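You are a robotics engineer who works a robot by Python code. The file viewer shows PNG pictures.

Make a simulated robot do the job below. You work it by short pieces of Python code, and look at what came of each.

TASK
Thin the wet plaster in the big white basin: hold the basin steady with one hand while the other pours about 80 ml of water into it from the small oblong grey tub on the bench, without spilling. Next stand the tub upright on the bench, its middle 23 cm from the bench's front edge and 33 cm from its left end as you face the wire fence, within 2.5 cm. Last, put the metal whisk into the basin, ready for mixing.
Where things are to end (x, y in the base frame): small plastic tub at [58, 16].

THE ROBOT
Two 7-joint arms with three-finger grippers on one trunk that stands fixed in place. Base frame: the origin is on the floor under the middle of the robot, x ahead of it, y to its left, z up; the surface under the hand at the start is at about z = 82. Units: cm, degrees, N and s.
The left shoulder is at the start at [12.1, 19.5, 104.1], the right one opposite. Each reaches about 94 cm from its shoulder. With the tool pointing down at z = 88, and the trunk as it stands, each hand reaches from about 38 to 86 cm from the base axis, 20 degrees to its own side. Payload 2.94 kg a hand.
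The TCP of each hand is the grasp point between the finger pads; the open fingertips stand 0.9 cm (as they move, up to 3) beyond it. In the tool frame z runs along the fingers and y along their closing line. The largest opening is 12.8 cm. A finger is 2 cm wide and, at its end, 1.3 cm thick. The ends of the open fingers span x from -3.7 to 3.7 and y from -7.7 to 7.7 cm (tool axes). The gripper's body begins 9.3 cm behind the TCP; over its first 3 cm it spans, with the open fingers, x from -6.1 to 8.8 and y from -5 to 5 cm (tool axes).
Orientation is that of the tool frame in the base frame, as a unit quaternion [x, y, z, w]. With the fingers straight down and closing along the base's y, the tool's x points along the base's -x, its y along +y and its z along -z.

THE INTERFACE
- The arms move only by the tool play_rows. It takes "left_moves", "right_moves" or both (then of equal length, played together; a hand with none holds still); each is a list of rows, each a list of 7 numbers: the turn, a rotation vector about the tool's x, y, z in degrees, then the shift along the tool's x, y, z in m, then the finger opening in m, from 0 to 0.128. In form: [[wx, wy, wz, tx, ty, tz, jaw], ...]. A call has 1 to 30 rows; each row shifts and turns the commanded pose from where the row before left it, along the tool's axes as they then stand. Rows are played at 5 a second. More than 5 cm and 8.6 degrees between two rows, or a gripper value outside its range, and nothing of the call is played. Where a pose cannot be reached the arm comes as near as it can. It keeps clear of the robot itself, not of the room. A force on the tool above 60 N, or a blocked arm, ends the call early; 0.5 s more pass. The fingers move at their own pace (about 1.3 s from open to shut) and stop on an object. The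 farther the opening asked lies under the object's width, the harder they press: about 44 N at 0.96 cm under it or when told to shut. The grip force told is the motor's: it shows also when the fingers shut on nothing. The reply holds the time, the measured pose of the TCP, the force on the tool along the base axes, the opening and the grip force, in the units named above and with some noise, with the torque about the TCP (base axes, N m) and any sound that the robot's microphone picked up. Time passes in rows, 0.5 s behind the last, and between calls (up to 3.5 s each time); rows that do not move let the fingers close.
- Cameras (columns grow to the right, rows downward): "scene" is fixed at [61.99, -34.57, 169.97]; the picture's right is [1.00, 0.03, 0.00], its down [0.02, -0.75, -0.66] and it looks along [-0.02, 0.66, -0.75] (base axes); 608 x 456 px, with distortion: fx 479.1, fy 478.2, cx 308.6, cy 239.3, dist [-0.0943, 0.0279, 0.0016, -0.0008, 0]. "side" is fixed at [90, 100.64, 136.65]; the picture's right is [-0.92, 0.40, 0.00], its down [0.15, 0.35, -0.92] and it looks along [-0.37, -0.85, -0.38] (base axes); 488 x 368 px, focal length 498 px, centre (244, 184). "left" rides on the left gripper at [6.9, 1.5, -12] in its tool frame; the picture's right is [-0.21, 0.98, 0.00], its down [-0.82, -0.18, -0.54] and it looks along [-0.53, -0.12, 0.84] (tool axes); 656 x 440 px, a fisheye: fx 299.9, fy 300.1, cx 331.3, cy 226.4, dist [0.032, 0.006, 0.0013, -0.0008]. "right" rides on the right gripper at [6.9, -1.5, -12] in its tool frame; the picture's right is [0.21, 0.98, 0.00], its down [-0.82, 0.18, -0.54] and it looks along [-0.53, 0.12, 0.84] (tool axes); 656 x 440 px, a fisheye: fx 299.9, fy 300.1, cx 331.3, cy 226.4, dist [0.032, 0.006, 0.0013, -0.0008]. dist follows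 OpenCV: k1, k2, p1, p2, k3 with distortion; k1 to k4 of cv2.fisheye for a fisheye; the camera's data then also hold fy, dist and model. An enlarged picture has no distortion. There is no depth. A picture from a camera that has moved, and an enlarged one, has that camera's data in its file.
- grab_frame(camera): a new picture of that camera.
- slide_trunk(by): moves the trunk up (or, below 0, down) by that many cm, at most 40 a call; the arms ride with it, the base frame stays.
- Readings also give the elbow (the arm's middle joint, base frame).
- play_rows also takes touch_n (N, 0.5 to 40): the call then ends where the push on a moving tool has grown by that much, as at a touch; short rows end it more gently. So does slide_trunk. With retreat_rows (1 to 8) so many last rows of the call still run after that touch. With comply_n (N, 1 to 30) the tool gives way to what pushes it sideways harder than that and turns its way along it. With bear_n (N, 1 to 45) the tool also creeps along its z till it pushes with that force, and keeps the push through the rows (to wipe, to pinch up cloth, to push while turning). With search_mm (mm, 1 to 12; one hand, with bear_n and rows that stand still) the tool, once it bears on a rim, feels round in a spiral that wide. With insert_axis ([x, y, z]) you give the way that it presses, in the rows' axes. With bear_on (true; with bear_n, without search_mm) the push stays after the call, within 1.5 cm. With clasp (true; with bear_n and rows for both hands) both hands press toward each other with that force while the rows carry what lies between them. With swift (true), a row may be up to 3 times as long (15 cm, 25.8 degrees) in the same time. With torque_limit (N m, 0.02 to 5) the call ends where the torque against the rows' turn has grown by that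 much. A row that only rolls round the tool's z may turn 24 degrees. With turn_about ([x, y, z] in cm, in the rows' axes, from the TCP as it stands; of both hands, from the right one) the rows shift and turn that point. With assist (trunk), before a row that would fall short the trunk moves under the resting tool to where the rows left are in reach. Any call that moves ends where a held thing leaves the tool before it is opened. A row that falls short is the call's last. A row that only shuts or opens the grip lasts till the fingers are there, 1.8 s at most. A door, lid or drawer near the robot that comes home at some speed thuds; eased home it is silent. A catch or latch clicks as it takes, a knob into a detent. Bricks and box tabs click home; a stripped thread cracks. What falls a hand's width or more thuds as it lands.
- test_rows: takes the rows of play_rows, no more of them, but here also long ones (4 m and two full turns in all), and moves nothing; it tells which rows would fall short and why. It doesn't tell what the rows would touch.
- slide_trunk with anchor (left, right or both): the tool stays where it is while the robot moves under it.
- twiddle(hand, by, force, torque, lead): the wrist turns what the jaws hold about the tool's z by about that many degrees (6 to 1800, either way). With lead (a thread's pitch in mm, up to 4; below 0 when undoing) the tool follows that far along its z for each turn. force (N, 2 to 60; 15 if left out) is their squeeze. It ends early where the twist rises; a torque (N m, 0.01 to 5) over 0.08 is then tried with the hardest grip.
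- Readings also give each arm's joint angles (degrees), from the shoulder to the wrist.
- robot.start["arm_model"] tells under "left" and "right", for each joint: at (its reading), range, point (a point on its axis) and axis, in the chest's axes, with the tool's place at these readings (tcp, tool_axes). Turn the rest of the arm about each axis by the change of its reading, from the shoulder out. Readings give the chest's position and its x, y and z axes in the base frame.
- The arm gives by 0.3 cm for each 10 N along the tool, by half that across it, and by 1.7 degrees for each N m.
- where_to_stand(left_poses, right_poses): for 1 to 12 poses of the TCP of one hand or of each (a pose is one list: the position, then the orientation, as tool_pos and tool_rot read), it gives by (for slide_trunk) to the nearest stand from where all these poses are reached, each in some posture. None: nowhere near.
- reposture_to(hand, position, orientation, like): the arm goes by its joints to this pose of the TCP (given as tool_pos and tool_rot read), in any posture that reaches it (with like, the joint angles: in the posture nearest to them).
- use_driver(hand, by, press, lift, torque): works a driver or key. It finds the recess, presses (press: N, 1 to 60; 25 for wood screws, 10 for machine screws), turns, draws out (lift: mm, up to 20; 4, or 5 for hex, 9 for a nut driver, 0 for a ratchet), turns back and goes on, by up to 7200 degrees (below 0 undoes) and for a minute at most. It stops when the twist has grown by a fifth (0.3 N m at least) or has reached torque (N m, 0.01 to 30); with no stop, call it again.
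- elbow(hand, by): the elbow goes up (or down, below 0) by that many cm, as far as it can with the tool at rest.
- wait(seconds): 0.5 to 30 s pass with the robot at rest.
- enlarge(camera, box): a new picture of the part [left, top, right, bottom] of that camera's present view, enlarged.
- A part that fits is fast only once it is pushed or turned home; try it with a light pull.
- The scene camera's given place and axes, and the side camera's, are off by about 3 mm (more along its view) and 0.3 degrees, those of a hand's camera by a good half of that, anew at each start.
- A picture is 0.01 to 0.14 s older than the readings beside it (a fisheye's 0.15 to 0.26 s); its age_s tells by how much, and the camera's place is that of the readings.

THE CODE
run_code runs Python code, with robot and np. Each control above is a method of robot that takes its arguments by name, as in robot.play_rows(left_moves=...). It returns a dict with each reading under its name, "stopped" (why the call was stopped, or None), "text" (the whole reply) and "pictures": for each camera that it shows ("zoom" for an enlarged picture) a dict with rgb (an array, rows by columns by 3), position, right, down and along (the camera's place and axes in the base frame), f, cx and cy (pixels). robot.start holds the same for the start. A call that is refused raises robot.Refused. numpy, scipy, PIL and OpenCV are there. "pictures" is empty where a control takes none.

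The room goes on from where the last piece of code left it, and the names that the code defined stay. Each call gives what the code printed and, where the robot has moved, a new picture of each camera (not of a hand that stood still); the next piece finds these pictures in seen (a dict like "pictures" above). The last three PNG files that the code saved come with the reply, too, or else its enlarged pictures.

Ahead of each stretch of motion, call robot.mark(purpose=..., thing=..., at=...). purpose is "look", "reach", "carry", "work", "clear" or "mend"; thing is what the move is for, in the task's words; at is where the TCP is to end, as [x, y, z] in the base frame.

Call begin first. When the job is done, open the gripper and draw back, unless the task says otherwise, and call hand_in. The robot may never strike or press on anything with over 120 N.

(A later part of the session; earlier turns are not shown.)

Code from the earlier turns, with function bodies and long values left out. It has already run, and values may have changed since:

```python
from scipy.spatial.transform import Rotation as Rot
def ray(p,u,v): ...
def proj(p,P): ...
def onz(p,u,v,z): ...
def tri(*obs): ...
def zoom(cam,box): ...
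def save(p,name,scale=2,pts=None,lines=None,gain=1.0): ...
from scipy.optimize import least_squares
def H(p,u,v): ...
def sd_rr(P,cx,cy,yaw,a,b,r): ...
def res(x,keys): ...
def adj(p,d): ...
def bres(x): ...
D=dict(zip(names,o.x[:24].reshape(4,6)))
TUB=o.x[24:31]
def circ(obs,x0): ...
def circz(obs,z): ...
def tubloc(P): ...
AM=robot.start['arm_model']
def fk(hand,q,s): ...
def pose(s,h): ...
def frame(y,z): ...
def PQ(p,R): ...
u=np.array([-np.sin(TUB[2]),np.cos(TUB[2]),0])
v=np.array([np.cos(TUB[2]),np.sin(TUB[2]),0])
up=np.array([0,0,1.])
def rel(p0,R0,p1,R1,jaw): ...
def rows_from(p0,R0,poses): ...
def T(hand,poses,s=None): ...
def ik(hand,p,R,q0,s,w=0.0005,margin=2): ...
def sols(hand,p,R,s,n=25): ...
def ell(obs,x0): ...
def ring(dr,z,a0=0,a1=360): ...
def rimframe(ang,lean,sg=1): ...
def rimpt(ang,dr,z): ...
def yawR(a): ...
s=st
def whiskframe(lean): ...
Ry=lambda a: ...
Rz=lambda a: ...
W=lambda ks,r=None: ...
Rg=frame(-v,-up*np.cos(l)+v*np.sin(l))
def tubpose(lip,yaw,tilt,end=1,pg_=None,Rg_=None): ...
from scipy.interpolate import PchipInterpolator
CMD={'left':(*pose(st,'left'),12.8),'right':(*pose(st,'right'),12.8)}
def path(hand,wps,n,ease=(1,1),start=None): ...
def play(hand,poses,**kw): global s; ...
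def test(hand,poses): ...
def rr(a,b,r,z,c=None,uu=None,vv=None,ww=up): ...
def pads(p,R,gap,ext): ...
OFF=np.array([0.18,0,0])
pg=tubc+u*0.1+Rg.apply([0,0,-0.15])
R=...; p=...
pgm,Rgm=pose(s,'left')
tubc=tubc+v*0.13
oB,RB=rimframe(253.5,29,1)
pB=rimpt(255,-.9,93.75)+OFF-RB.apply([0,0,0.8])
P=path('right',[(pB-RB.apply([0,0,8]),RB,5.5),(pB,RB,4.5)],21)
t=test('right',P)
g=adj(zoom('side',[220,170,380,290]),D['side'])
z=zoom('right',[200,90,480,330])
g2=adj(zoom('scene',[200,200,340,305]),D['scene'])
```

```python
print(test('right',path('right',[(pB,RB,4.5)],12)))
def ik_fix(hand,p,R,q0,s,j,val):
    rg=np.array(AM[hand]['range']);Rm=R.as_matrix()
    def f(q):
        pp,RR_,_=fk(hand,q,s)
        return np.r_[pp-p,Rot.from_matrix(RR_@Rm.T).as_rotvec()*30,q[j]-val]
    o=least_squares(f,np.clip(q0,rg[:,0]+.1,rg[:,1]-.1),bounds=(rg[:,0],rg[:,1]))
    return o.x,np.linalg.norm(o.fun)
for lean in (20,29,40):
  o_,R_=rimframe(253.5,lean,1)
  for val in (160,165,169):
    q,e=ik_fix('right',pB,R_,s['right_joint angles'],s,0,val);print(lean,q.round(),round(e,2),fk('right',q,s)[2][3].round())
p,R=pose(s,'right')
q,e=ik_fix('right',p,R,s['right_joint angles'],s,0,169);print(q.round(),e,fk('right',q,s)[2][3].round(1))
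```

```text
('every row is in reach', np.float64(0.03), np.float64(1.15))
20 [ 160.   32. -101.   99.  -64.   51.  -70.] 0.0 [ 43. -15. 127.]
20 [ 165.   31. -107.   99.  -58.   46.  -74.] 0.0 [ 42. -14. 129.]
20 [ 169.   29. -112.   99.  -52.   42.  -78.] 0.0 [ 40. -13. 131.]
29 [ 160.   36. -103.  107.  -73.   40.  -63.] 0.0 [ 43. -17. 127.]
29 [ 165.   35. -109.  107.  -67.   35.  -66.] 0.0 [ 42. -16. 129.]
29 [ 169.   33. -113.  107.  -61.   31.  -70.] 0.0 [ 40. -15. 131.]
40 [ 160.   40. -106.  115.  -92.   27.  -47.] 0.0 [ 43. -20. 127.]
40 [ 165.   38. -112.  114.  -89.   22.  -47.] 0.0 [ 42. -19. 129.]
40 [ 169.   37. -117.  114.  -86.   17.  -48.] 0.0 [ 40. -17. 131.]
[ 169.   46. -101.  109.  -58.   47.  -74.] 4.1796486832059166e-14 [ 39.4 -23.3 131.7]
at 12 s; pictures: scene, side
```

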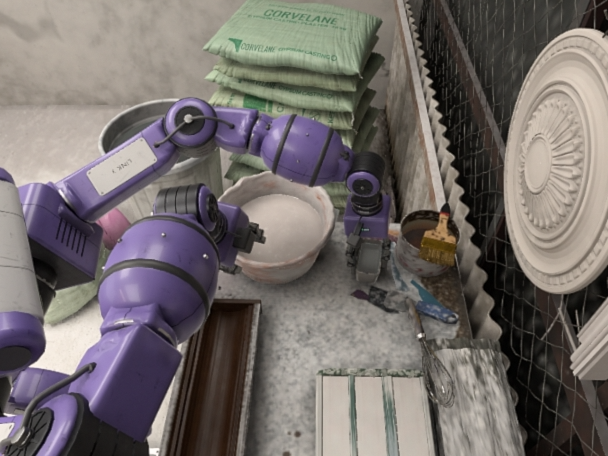

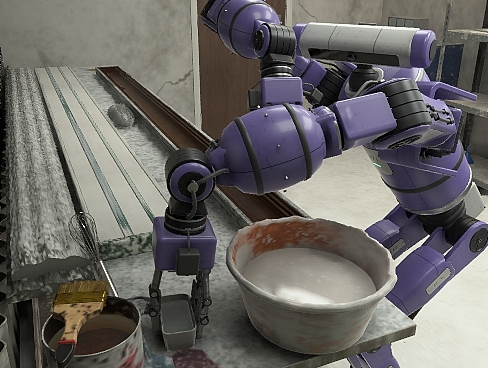

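```python
robot.mark(purpose='reach',thing='big white basin',at=pB.round(1).tolist())
s=robot.elbow(hand='right',by=3);print(s['right_joint angles'],s['right_elbow'],s['right_tool_pos'],s['stopped'],s['text'].split('\n')[-1])
CMD['right']=(*pose(s,'right'),5.2)
P=path('right',[(pB,RB,4.5)],14)
t=test('right',P);print(t)
assert 'every' in t[0]
play('right',P)
g=adj(zoom('side',[220,170,380,290]),D['side']);z=zoom('right',[200,90,480,330])
save(g,'b.png',2,gain=1.4);save(z,'c.png',1.5)
```

```text
[168.1, 46.4, -100.1, 109.4, -59.0, 47.7, -72.9] [39.98, -23.41, 131.22] [47.37, 20.36, 103.98] None stops so far: 1
('every row is in reach', np.float64(0.04), np.float64(0.98))
clock: 15.4
left_tool_pos: [73.44, 34.4, 86.33]
left_tool_rot: [-0.644, 0.762, -0.05, 0.041]
left_contact_force: [0.8, -1.0, 0.3]
left_ft_torque: [0.07, 0.08, -0.02]
left_finger_gap: 5.34
left_gripper_force: 15.5
left_joint angles: [-36.4, 146.8, 55.6, 60.7, 124.0, -67.9, 92.3]
left_elbow: [37.61, 39.49, 116.37]
right_tool_pos: [47.79, 22.83, 99.3]
right_tool_rot: [0.139, 0.959, 0.246, 0.034]
right_contact_force: [-0.5, 0.2, 0.9]
right_ft_torque: [0.01, 0.0, 0.02]
right_finger_gap: 4.66
right_gripper_force: 0.0
right_joint angles: [160.8, 41.9, -97.3, 108.6, -69.0, 46.9, -66.4]
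right_elbow: [42.69, -20.85, 127.95]
right joints allow a turn about the tool's z of: [240.0, 0.0]
trunk travel left (down, up): [-25.6, 29.1]
chest position: [8.29, -0.05, 105.53]
chest axes: [[0.8016, 0.0, -0.5978], [0.0, 1.0, 0.0], [0.5978, 0.0, 0.8016]]
stops so far: 2
stopped in row 9 (right hand): the arm was blocked (arm near the robot's body); the commanded pose is now the measured one
err [-0.53 -2.47  4.85] [-0.19  0.25  0.05]
at 15 s; pictures: scene, right, side, b.png, c.png
```

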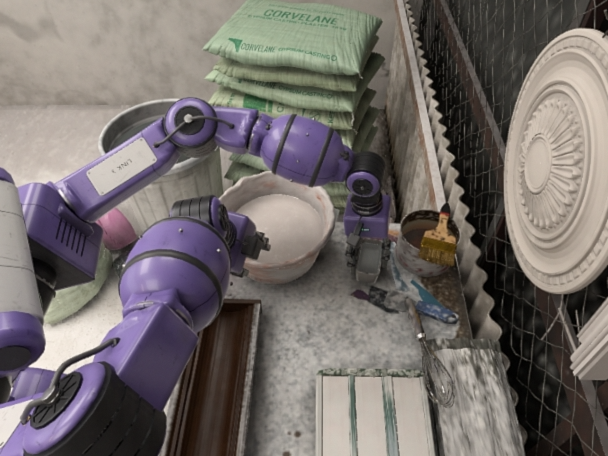

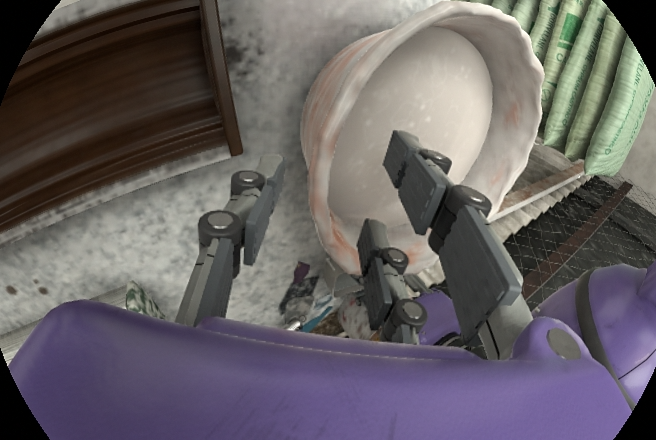

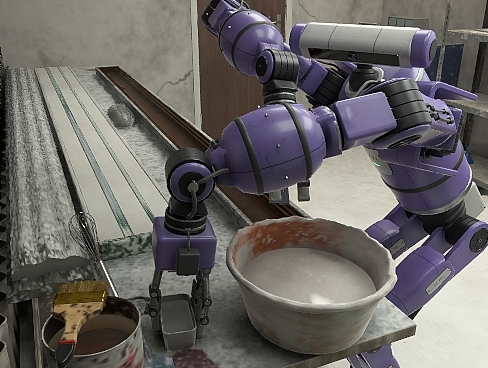

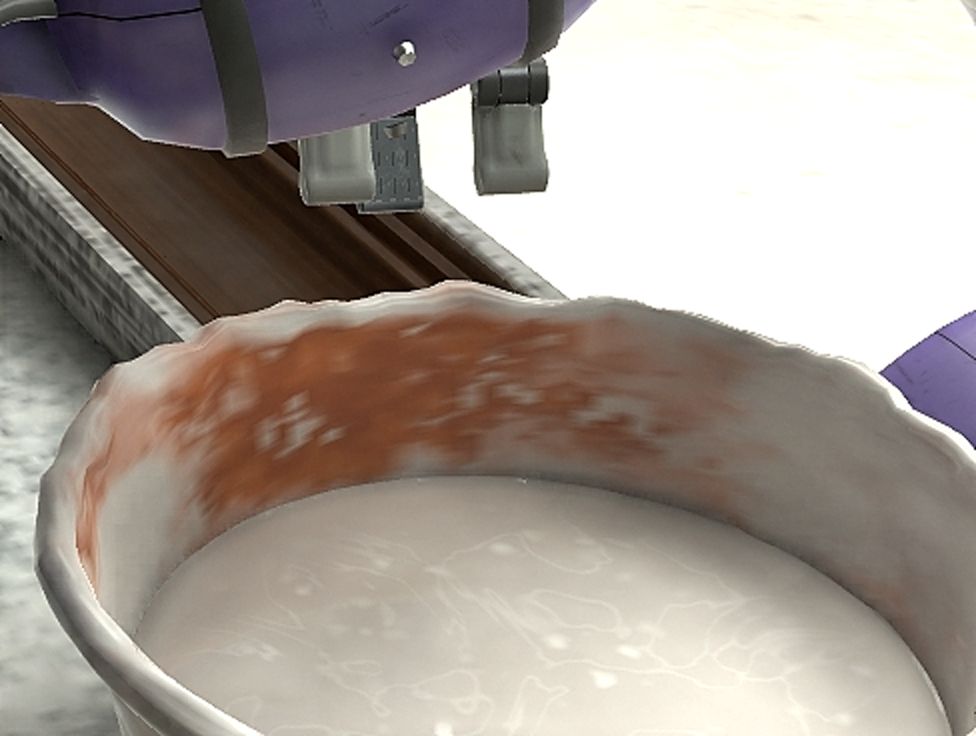

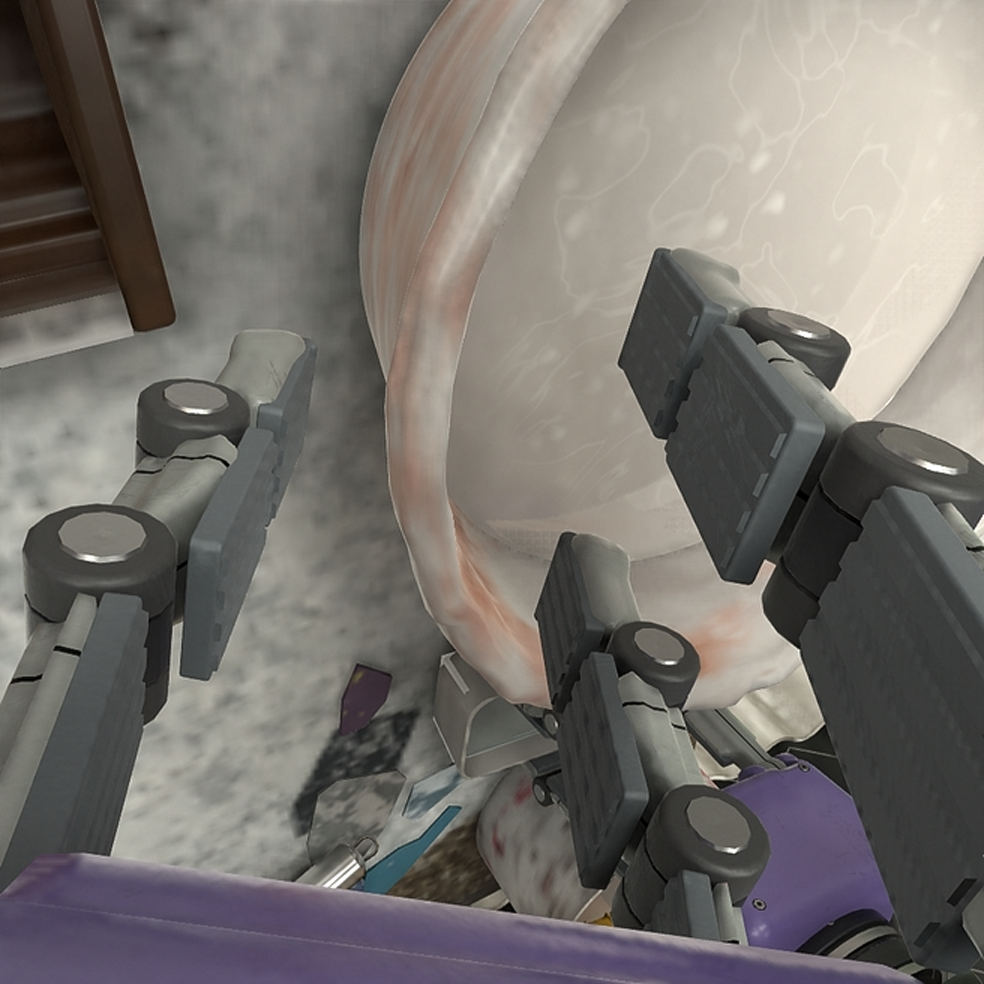

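```python
pB=rimpt(255,-.9,93.75)+OFF-RB.apply([0,0,1.3])
robot.mark(purpose='mend',thing='big white basin',at=pB.round(1).tolist())
s=robot.elbow(hand='right',by=3.3);print(s['right_joint angles'],s['right_elbow'],s['right_tool_pos'],s['stopped'])
CMD['right']=(*pose(s,'right'),4.6)
P=path('right',[(pB,RB,4.2)],6)
t=test('right',P);print(t)
assert 'every' in t[0]
robot.mark(purpose='reach',thing='big white basin',at=pB.round(1).tolist())
play('right',P)
g=adj(zoom('side',[220,170,380,290]),D['side']);z=zoom('right',[200,90,480,330])
save(g,'b.png',2,gain=1.4);save(z,'c.png',2,lines=[ring(-.6,93.75,200,320)+OFF])
```

```text
[167.5, 40.6, -105.4, 108.5, -61.6, 40.5, -70.8] [40.53, -19.64, 130.66] [47.78, 22.86, 99.31] None
('every row is in reach', np.float64(0.07), np.float64(1.04))
clock: 17.7
left_tool_pos: [73.45, 34.4, 86.33]
left_tool_rot: [-0.644, 0.762, -0.05, 0.041]
left_contact_force: [-0.1, -1.7, -0.8]
left_ft_torque: [-0.02, 0.04, -0.01]
left_finger_gap: 5.34
left_gripper_force: 16.1
left_joint angles: [-36.3, 146.8, 55.6, 60.7, 124.0, -67.9, 92.3]
left_elbow: [37.93, 39.14, 116.61]
right_tool_pos: [48.29, 25.09, 94.85]
right_tool_rot: [0.139, 0.959, 0.245, 0.033]
right_contact_force: [0.6, 0.6, 0.6]
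right_ft_torque: [0.0, -0.01, 0.03]
right_finger_gap: 4.35
right_gripper_force: 0.0
right_joint angles: [160.6, 36.5, -102.9, 106.8, -71.4, 40.5, -64.3]
right_elbow: [43.37, -17.59, 127.03]
right joints allow a turn about the tool's z of: [60.0, 0.0]
trunk travel left (down, up): [-25.6, 29.1]
chest position: [8.31, -0.06, 105.49]
chest axes: [[0.8014, 0.0, -0.5982], [0.0, 1.0, 0.0], [0.5982, 0.0, 0.8014]]
stops so far: 2
err [ 0.04  0.03 -0.04] [-0.28  0.37  0.08]
at 18 s; pictures: scene, right, side, b.png, c.png
```

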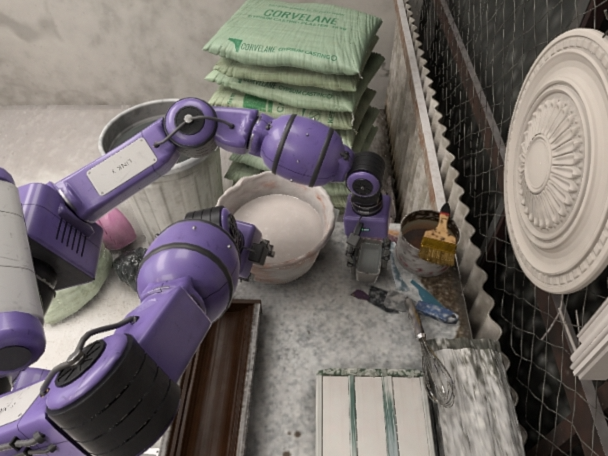

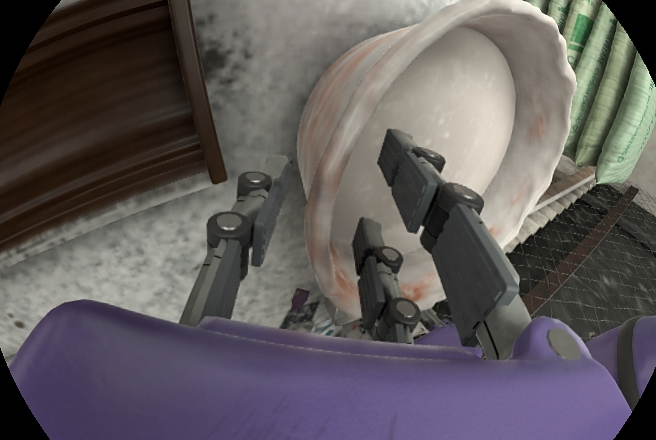

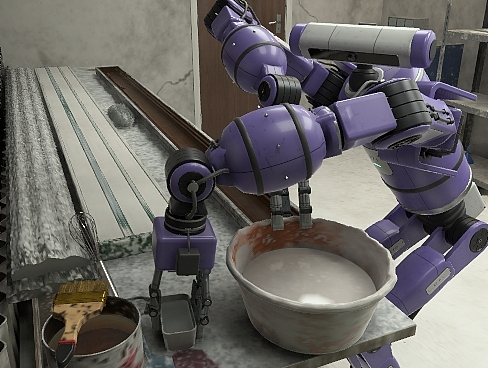

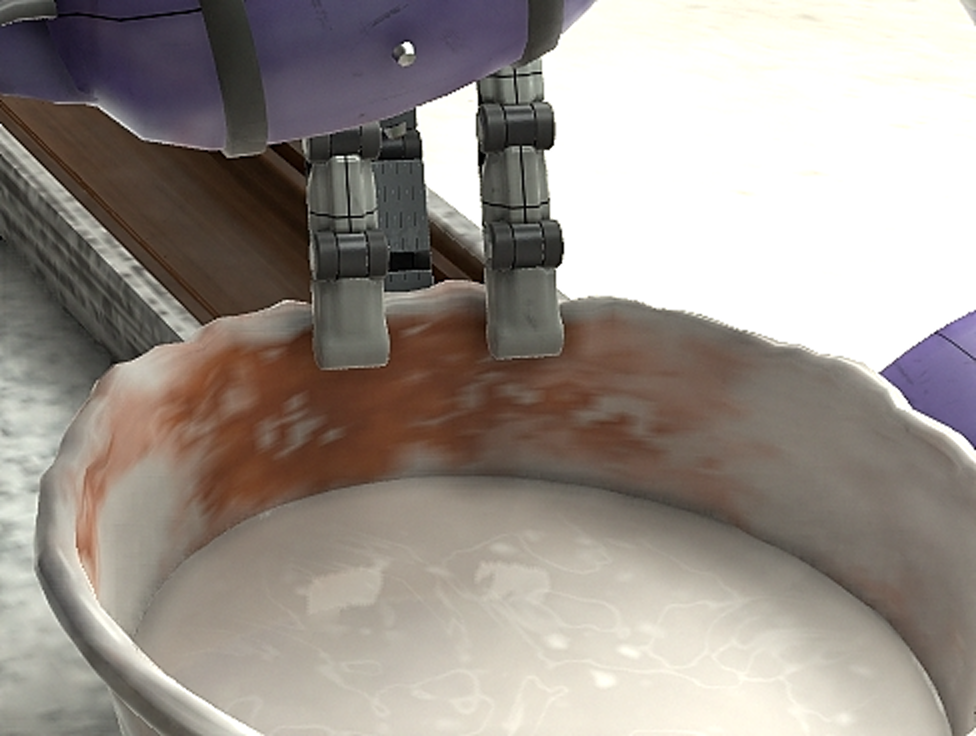

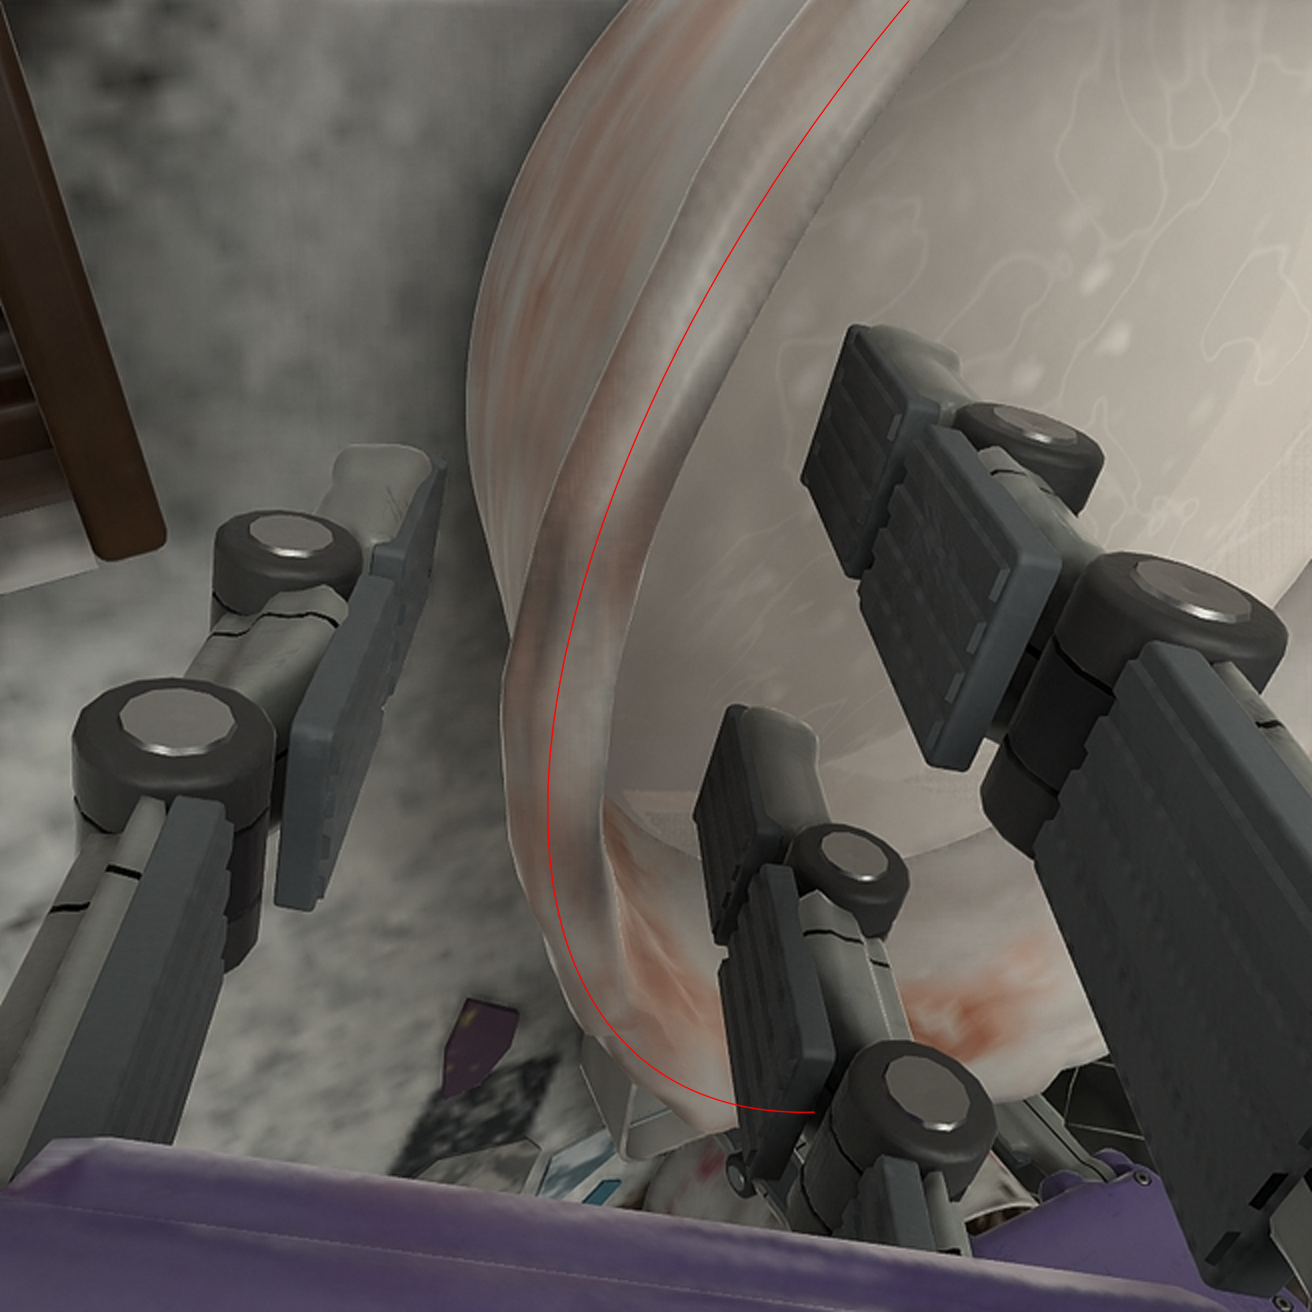

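```python
robot.mark(purpose='work',thing='big white basin',at=pB.round(1).tolist())
p,R,_=CMD['right']
play('right',[(p,R,2.3),(p,R,1.3),(p,R,1.3)])
z=zoom('right',[200,90,480,330]);save(z,'c.png',1.5,gain=1.3,lines=[ring(-.6,93.75,200,320)+OFF])
```

```text
clock: 19.3
left_tool_pos: [73.45, 34.41, 86.33]
left_tool_rot: [-0.644, 0.762, -0.05, 0.041]
left_contact_force: [-0.2, -0.7, 0.1]
left_mean force: [0.0, -0.19, 0.08]
left_ft_torque: [0.0, 0.02, 0.02]
left_finger_gap: 5.34
left_gripper_force: 15.3
left_joint angles: [-36.3, 146.8, 55.6, 60.7, 124.0, -67.9, 92.3]
left_elbow: [37.93, 39.14, 116.61]
right_tool_pos: [48.28, 25.14, 94.89]
right_tool_rot: [0.138, 0.959, 0.245, 0.034]
right_contact_force: [1.1, 1.9, 0.6]
right_mean force: [0.28, 0.84, 0.49]
right_ft_torque: [0.08, 0.35, 0.38]
right_finger_gap: 1.93
right_gripper_force: 29.4
right_joint angles: [160.6, 36.4, -102.8, 106.7, -71.4, 40.4, -64.5]
right_elbow: [43.37, -17.59, 127.03]
right joints allow a turn about the tool's z of: [60.0, 0.0]
trunk travel left (down, up): [-25.6, 29.1]
chest position: [8.3, -0.05, 105.5]
chest axes: [[0.8014, -0.0001, -0.5981], [0.0, 1.0, -0.0001], [0.5981, 0.0001, 0.8014]]
stops so far: 2
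err [0.03 0.08 0.  ] [-0.3   0.23  0.16]
at 19 s; pictures: scene, right, side, c.png
```

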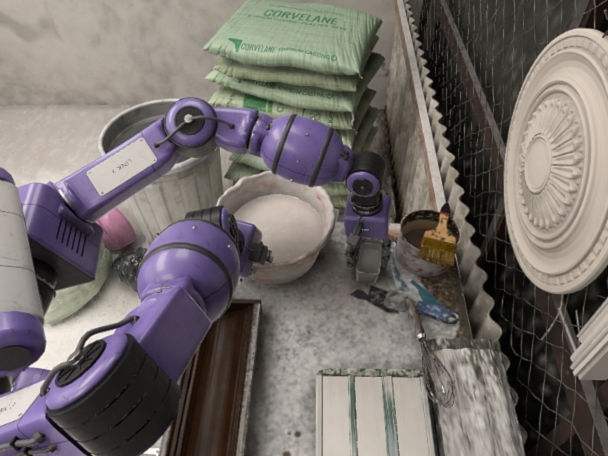

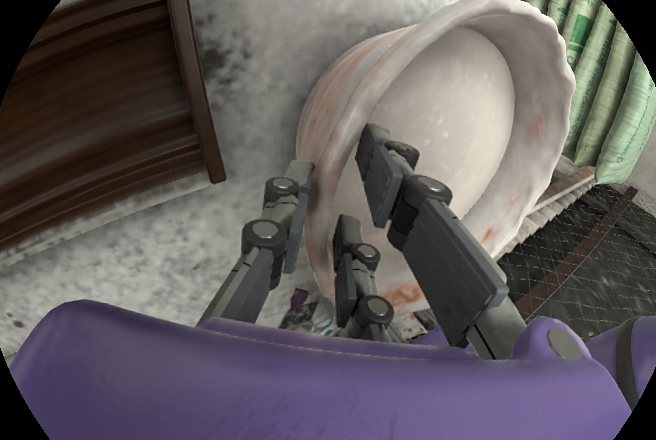

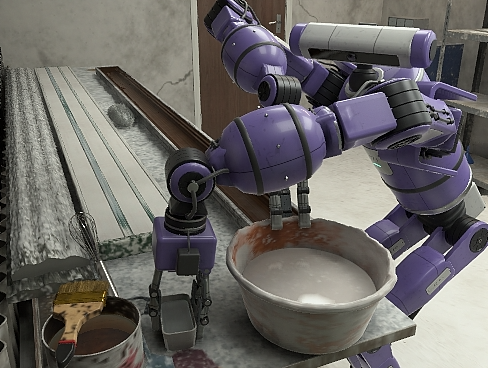

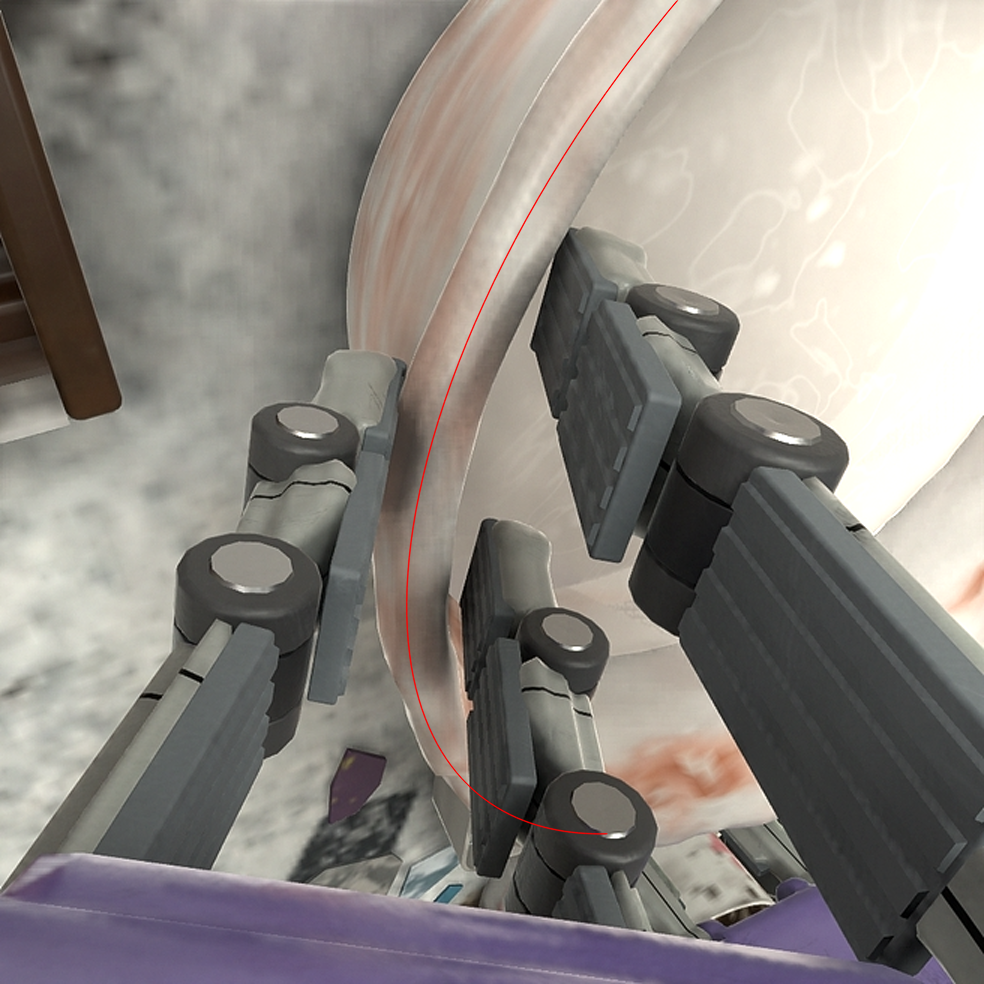

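```python
gx,gy,gz=np.meshgrid(np.arange(-2.475,2.5,.05),np.arange(-4.975,5,.05),np.arange(-3.575,0,.05),indexing='ij')
a_=2.47+gz*.125;b_=4.94+gz*.12;r_=.9
qx=abs(gx)-a_+r_;qy=abs(gy)-b_+r_
ins=np.hypot(np.maximum(qx,0),np.maximum(qy,0))<r_
G=np.stack([gx[ins],gy[ins],gz[ins]],1);dv=.05**3
V0=(G[:,2]<-1.14).sum()*dv;print('cap',len(G)*dv,'V0',V0)
def keep(t):
    t=np.radians(t);return ((G[:,2]*np.cos(t)-(G[:,1]-4.94)*np.sin(t))<0).sum()*dv
print([(t,round(keep(t),1)) for t in range(10,80,5)])
pgc=CMD['left'][0].copy()
pg=pgm.copy()
YAW=25
pc,Rc=tubpose([53,42.5,99.6],YAW,0)
carry=path('left',[([73.2,34.6,93],Rg,4.95),([71.2,35.3,99.8],Rz(3)*Rg,4.95),([65,36.5,101],Rz(12)*Rg,4.95),(pc,Rc,4.95)],26)
print(test('left',carry))
LIP=PchipInterpolator([0,12,30,60,75],[[53,42.5,99.6],[53,42,95.2],[53,41,94.2],[53,40,95.0],[53,40,97]])
pour=[(*tubpose(LIP(t),YAW,t),4.95) for t in (12,30,45,60,70)]
print(test('left',carry[1::2]+pour))
body=np.array([[x,y,z] for x in(-6.1,6.1) for y in np.linspace(-5,5,5) for z in np.linspace(-9,-17,9)]+[[-8.9,y,z] for y in(-2,2) for z in np.linspace(-10,-15,6)]+[[-6,y,z] for y in(-4,0,4) for z in np.linspace(-17,-29,7)])
RG=ring(-.6,93.9)+OFF
for t in (12,30,45,55,60,70):
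    p,R=tubpose(LIP(t),YAW,t);B=p+R.apply(body)
    print(t,p.round(1),'body-rim',(np.linalg.norm(B[:,None]-RG[None],axis=2).min()-.6).round(1),'minz',B[:,2].min().round(1))
```

```text
cap 150.37800000000004 V0 97.44275000000002
[(10, np.float64(110.5)), (15, np.float64(91.4)), (20, np.float64(72.4)), (25, np.float64(55.7)), (30, np.float64(44.1)), (35, np.float64(35.6)), (40, np.float64(29.0)), (45, np.float64(23.8)), (50, np.float64(19.1)), (55, np.float64(15.2)), (60, np.float64(11.8)), (65, np.float64(8.7)), (70, np.float64(5.9)), (75, np.float64(3.4))]
('every row is in reach', np.float64(2.41), np.float64(1.9))
('every row is in reach', np.float64(18.0), np.float64(3.7))
12 [54.1 37.3 96.6] body-rim 10.8 minz 103.4
30 [53.9 36.9 97.1] body-rim 7.3 minz 101.0
45 [53.6 37.1 98.3] body-rim 4.9 minz 98.8
55 [53.4 37.5 99.1] body-rim 3.6 minz 97.4
60 [53.3 37.8 99.6] body-rim 2.9 minz 96.7
70 [ 53.1  38.6 101. ] body-rim 2.0 minz 96.0
at 19 s; pictures: scene, side
```

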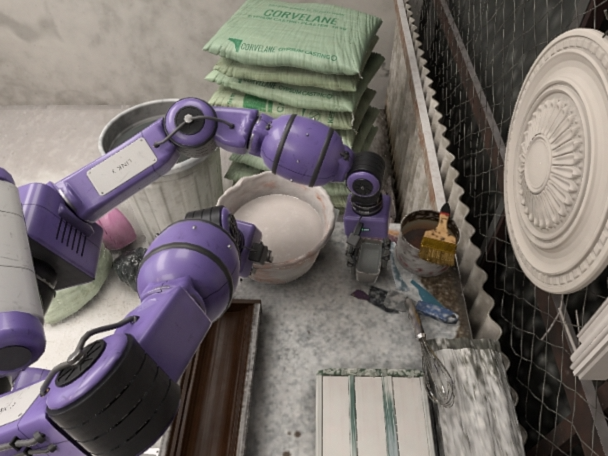

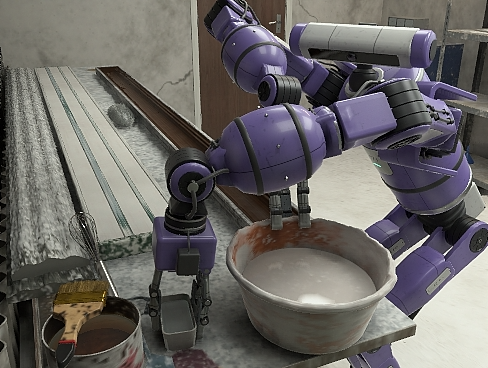

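```python
robot.mark(purpose='carry',thing='small oblong grey tub',at=pc.round(1).tolist())
play('left',carry)
z=zoom('left',[225,70,435,315]);zl0=z
def tubnow():
    p,R=pose(s,'left');Q=R*Rgm.inv();return p+Q.apply(tubc-pgm),Q.apply(u),Q.apply(v),Q.apply(up)
c_,u_,v_,w_=tubnow()
save(z,'c.png',1.5,gain=1.5,lines=[rr(2.6,5.05,1.09,0,c_,u_,v_,w_),rr(2.34,4.84,.9,-1.14,c_,u_,v_,w_)])
```

```text
clock: 25.1
left_tool_pos: [54.21, 37.67, 100.16]
left_tool_rot: [0.794, -0.604, 0.038, -0.052]
left_contact_force: [-0.4, -0.1, -1.1]
left_ft_torque: [-0.03, 0.0, 0.01]
left_finger_gap: 5.34
left_gripper_force: 15.6
left_joint angles: [0.0, 114.7, 53.9, 102.3, 107.0, -94.2, 137.0]
left_elbow: [21.99, 51.79, 117.18]
right_tool_pos: [48.31, 25.14, 94.89]
right_tool_rot: [0.137, 0.96, 0.244, 0.034]
right_contact_force: [1.2, 2.1, 2.5]
right_ft_torque: [-0.17, -0.42, -0.22]
right_finger_gap: 1.93
right_gripper_force: 29.2
right_joint angles: [160.5, 36.4, -102.8, 106.6, -71.3, 40.6, -64.8]
right_elbow: [43.36, -17.56, 127.1]
left joints allow a turn about the tool's z of: [310.0, -30.0]
trunk travel left (down, up): [-25.6, 29.1]
chest position: [8.31, -0.03, 105.5]
chest axes: [[0.8013, -0.0001, -0.5982], [0.0, 1.0, -0.0003], [0.5982, 0.0002, 0.8013]]
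stops so far: 2
err [0.11 0.09 0.17] [0.11 0.15 0.04]
at 25 s; pictures: scene, left, side, c.png
```

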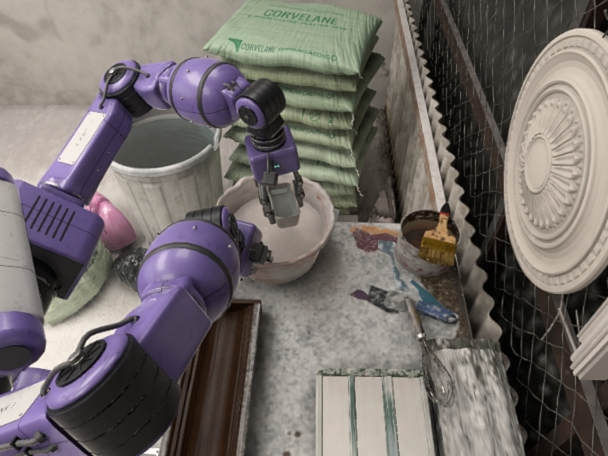

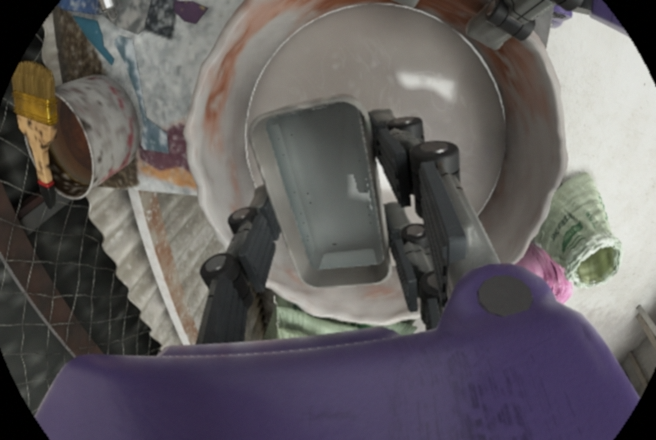

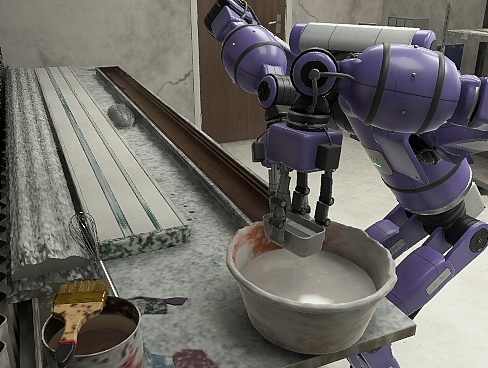

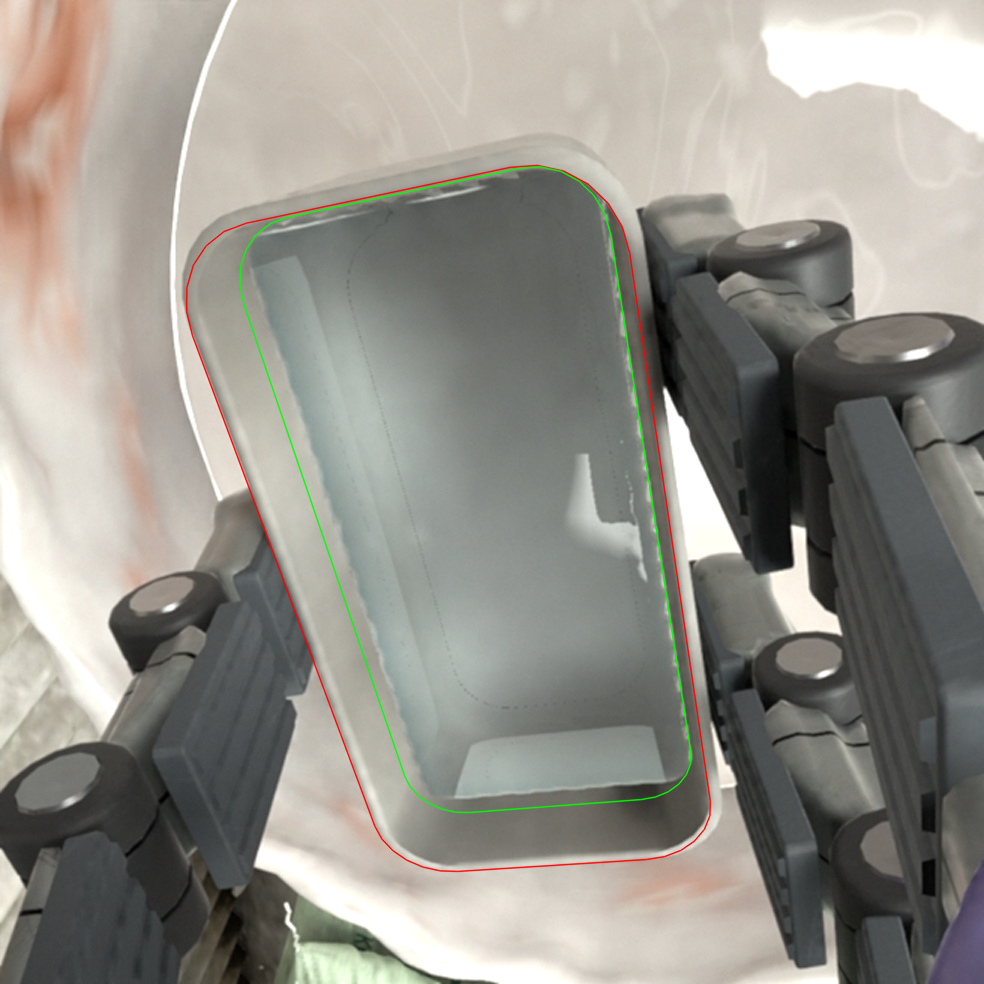

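```python
s=robot.wait(seconds=12);print(s['text']);W0=s
ref={'side':([255,238,336,299]),'scene':([255,180,356,256]),'right':([440,60,549,170])}
before={k:zoom(k,b) for k,b in ref.items()}
save(before['side'],'a.png',2,gain=1.3);save(before['right'],'b.png',1.5)
z=zoom('left',[225,70,435,315]);zl0=z
c_,u_,v_,w_=tubnow()
save(z,'c.png',2,gain=1.5,lines=[rr(2.6,5.05,1.09,0,c_,u_,v_,w_),rr(2.34,4.84,.9,-1.14,c_,u_,v_,w_)])
```

```text
clock: 37.5
left_tool_pos: [54.21, 37.65, 100.16]
left_tool_rot: [0.794, -0.604, 0.038, -0.052]
left_contact_force: [-0.8, -0.2, -0.7]
left_mean force: [-0.09, -0.08, -1.35]
left_ft_torque: [-0.03, 0.0, -0.03]
left_finger_gap: 5.34
left_gripper_force: 15.8
left_joint angles: [0.0, 114.7, 53.9, 102.4, 107.0, -94.2, 137.0]
left_elbow: [21.99, 51.79, 117.18]
right_tool_pos: [48.46, 25.13, 94.74]
right_tool_rot: [0.134, 0.959, 0.246, 0.035]
right_contact_force: [1.2, -0.3, 1.7]
right_mean force: [1.41, 1.2, 1.31]
right_ft_torque: [-0.15, 0.17, 0.71]
right_finger_gap: 1.93
right_gripper_force: 28.5
right_joint angles: [160.5, 36.5, -102.9, 106.8, -71.7, 40.3, -64.6]
right_elbow: [43.25, -17.79, 127.1]
trunk travel left (down, up): [-25.6, 29.1]
chest position: [8.32, -0.05, 105.49]
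chest axes: [[0.8013, 0.0, -0.5983], [0.0, 1.0, -0.0001], [0.5983, 0.0, 0.8013]]
stops so far: 2
at 38 s; pictures: scene, side, a.png, b.png, c.png
```

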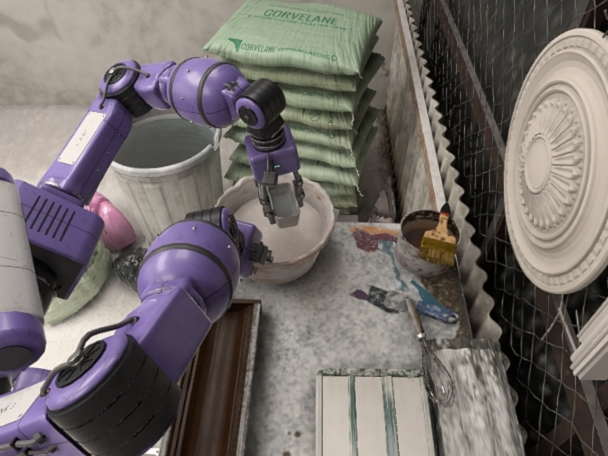

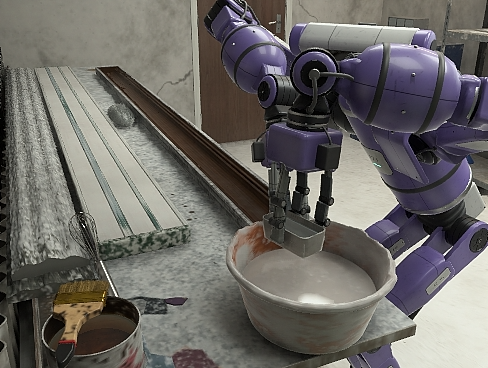

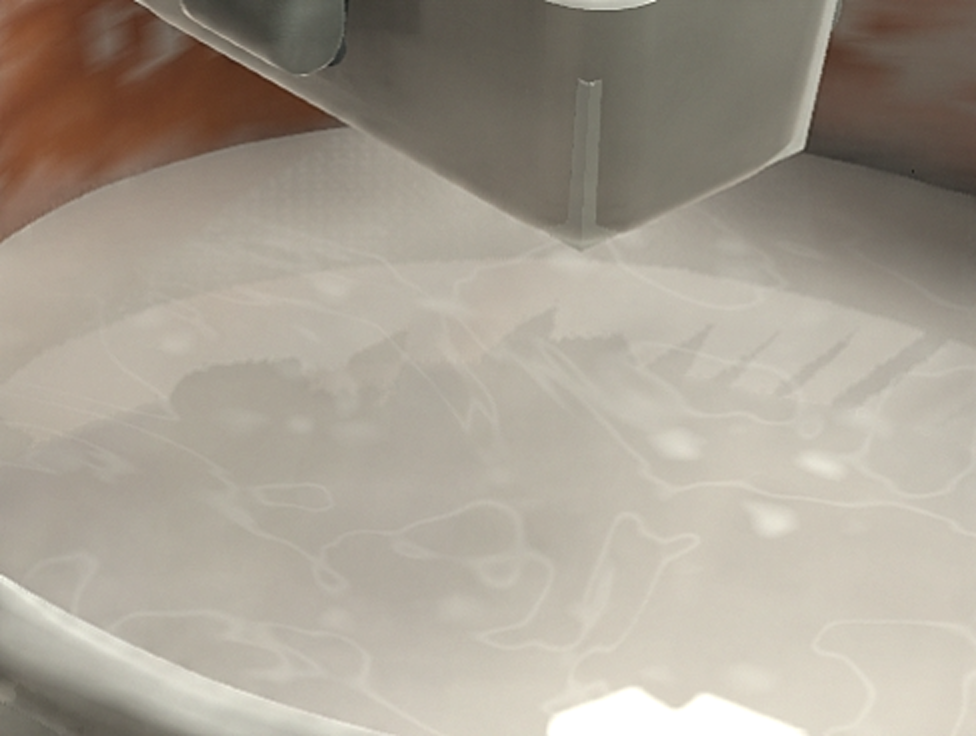

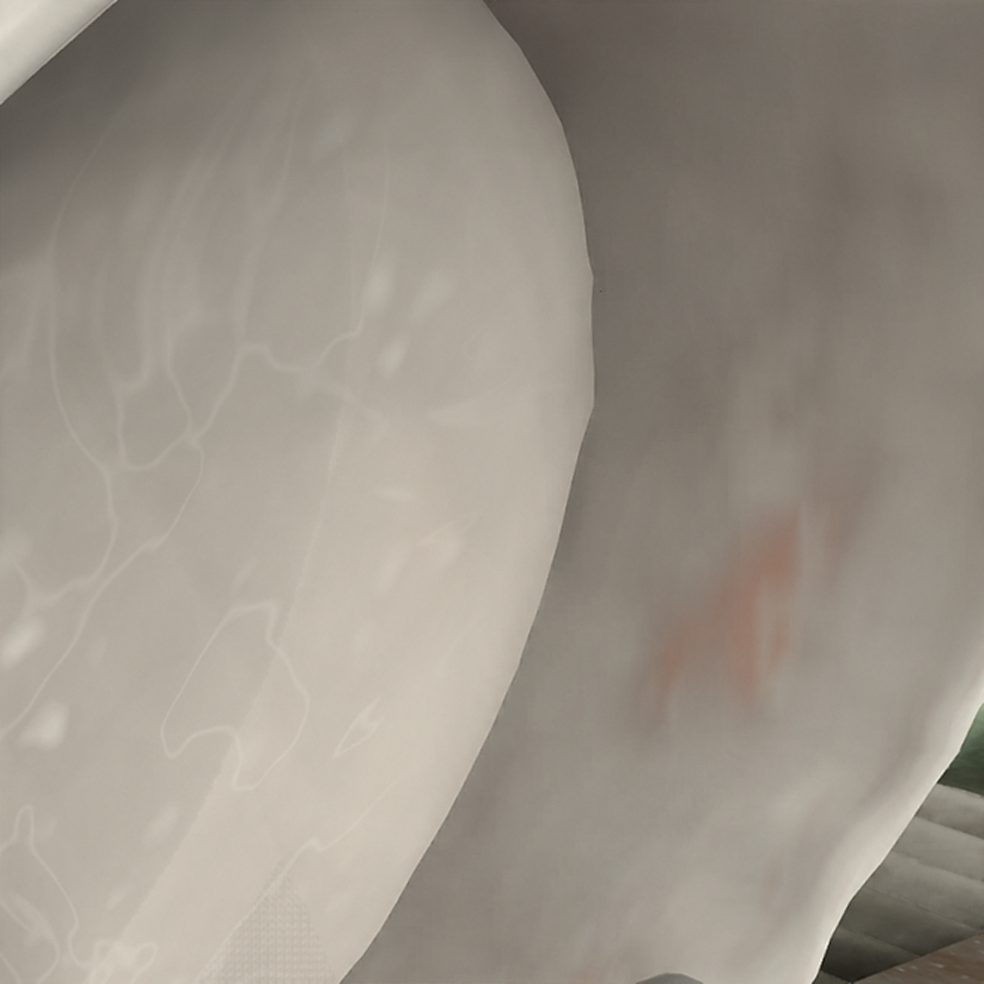

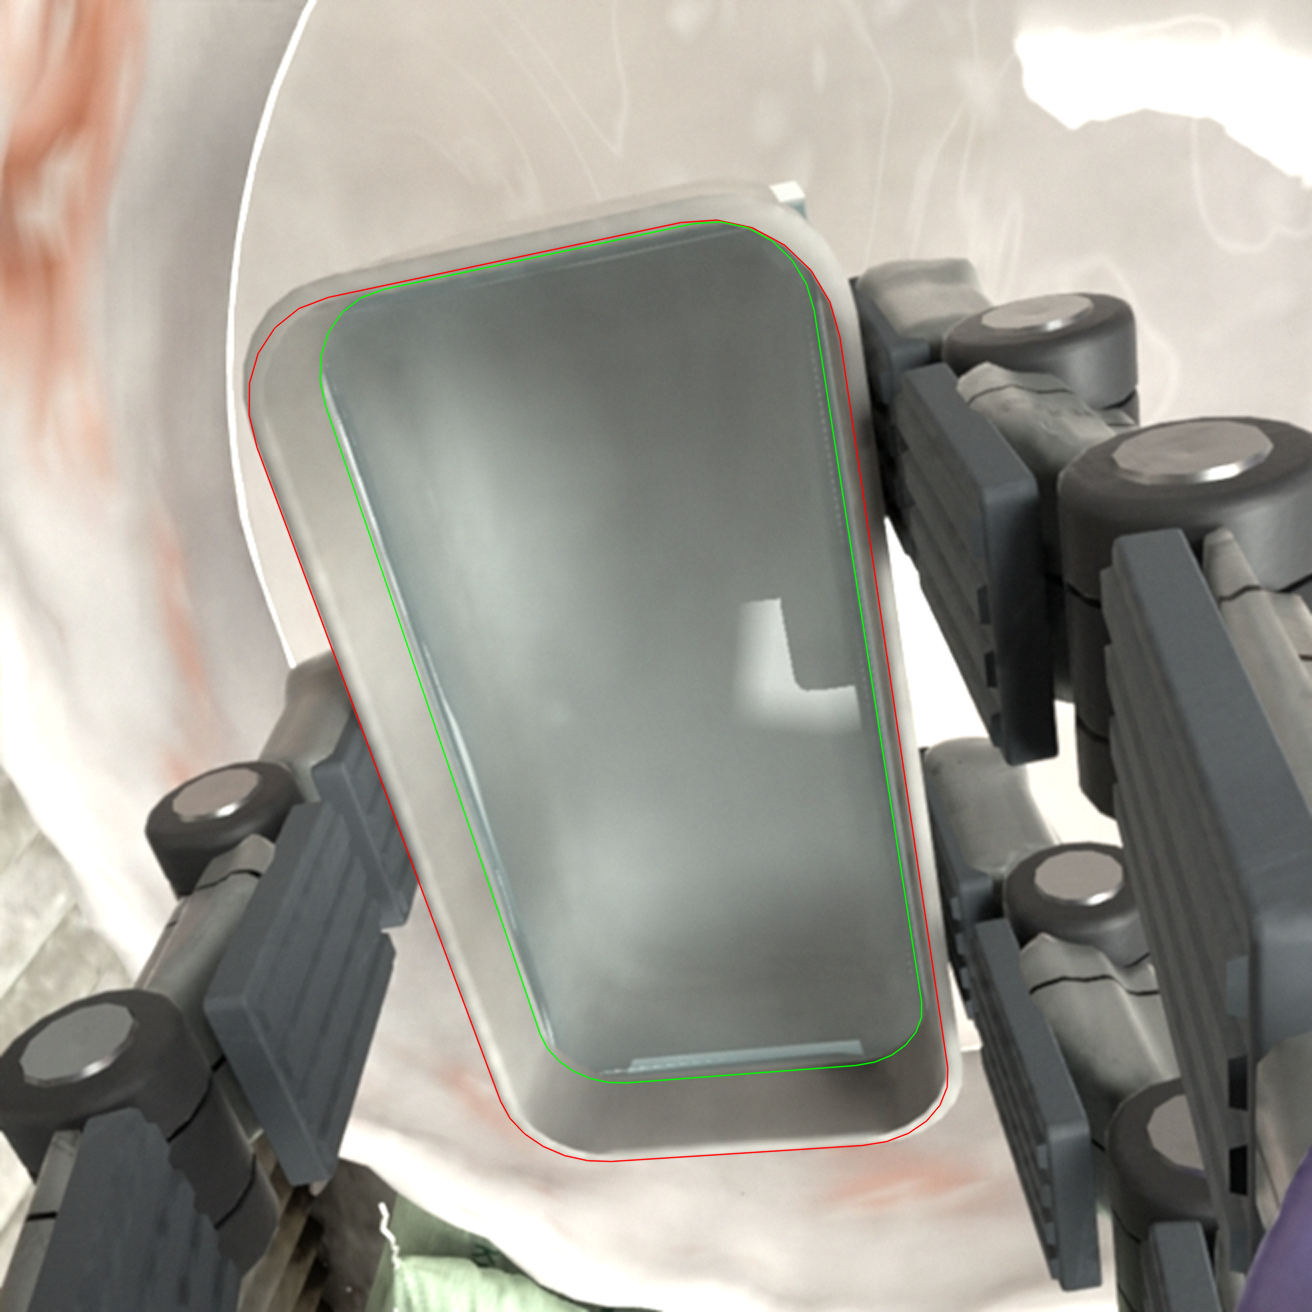

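```python
tt=PchipInterpolator([0,1,8,19,28,30],[0,.5,13,29,48,50])(np.arange(1,31))
lz=PchipInterpolator([0,1,8,14,22,30],[[53,42.5,99.6],[53,42.5,99.4],[53,42,95.0],[53,41.4,94.2],[53,40.8,94.0],[53,40.3,94.3]])(np.arange(1,31))
P=[(*tubpose(L,YAW,t),4.95) for L,t in zip(lz,tt)]
t=test('left',P);print(t);assert 'every' in t[0]
robot.mark(purpose='work',thing='small oblong grey tub (pour water into the big white basin)',at=P[-1][0].round(1).tolist())
play('left',P)
g=adj(zoom('side',[245,180,385,310]),D['side']);save(g,'a.png',2,gain=1.3)
z=zoom('left',[225,70,435,315]);save(z,'c.png',1.5,gain=1.5)
```

```text
('every row is in reach', np.float64(2.42), np.float64(0.64))
clock: 43.9
left_tool_pos: [53.65, 37.37, 98.56]
left_tool_rot: [0.737, -0.525, 0.371, 0.207]
left_contact_force: [0.8, -0.3, -0.1]
left_ft_torque: [0.02, 0.03, 0.02]
left_finger_gap: 5.34
left_gripper_force: 14.9
left_joint angles: [2.5, 90.1, 49.5, 98.5, 133.0, -75.0, 118.5]
left_elbow: [13.36, 56.28, 104.82]
right_tool_pos: [48.47, 25.13, 94.74]
right_tool_rot: [0.134, 0.959, 0.246, 0.035]
right_contact_force: [0.7, 0.9, -0.1]
right_ft_torque: [-0.21, -0.56, -0.04]
right_finger_gap: 1.93
right_gripper_force: 28.3
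right_joint angles: [160.5, 36.5, -102.8, 106.8, -71.7, 40.3, -64.6]
right_elbow: [43.25, -17.79, 127.1]
left joints allow a turn about the tool's z of: [310.0, -60.0]
trunk travel left (down, up): [-25.6, 29.1]
chest position: [8.32, -0.05, 105.49]
chest axes: [[0.8013, -0.0001, -0.5983], [0.0, 1.0, -0.0001], [0.5983, 0.0001, 0.8013]]
stops so far: 2
err [ 0.11 -0.03  0.15] [0.12 0.01 0.14]
at 45 s; pictures: scene, left, side, a.png, c.png
```

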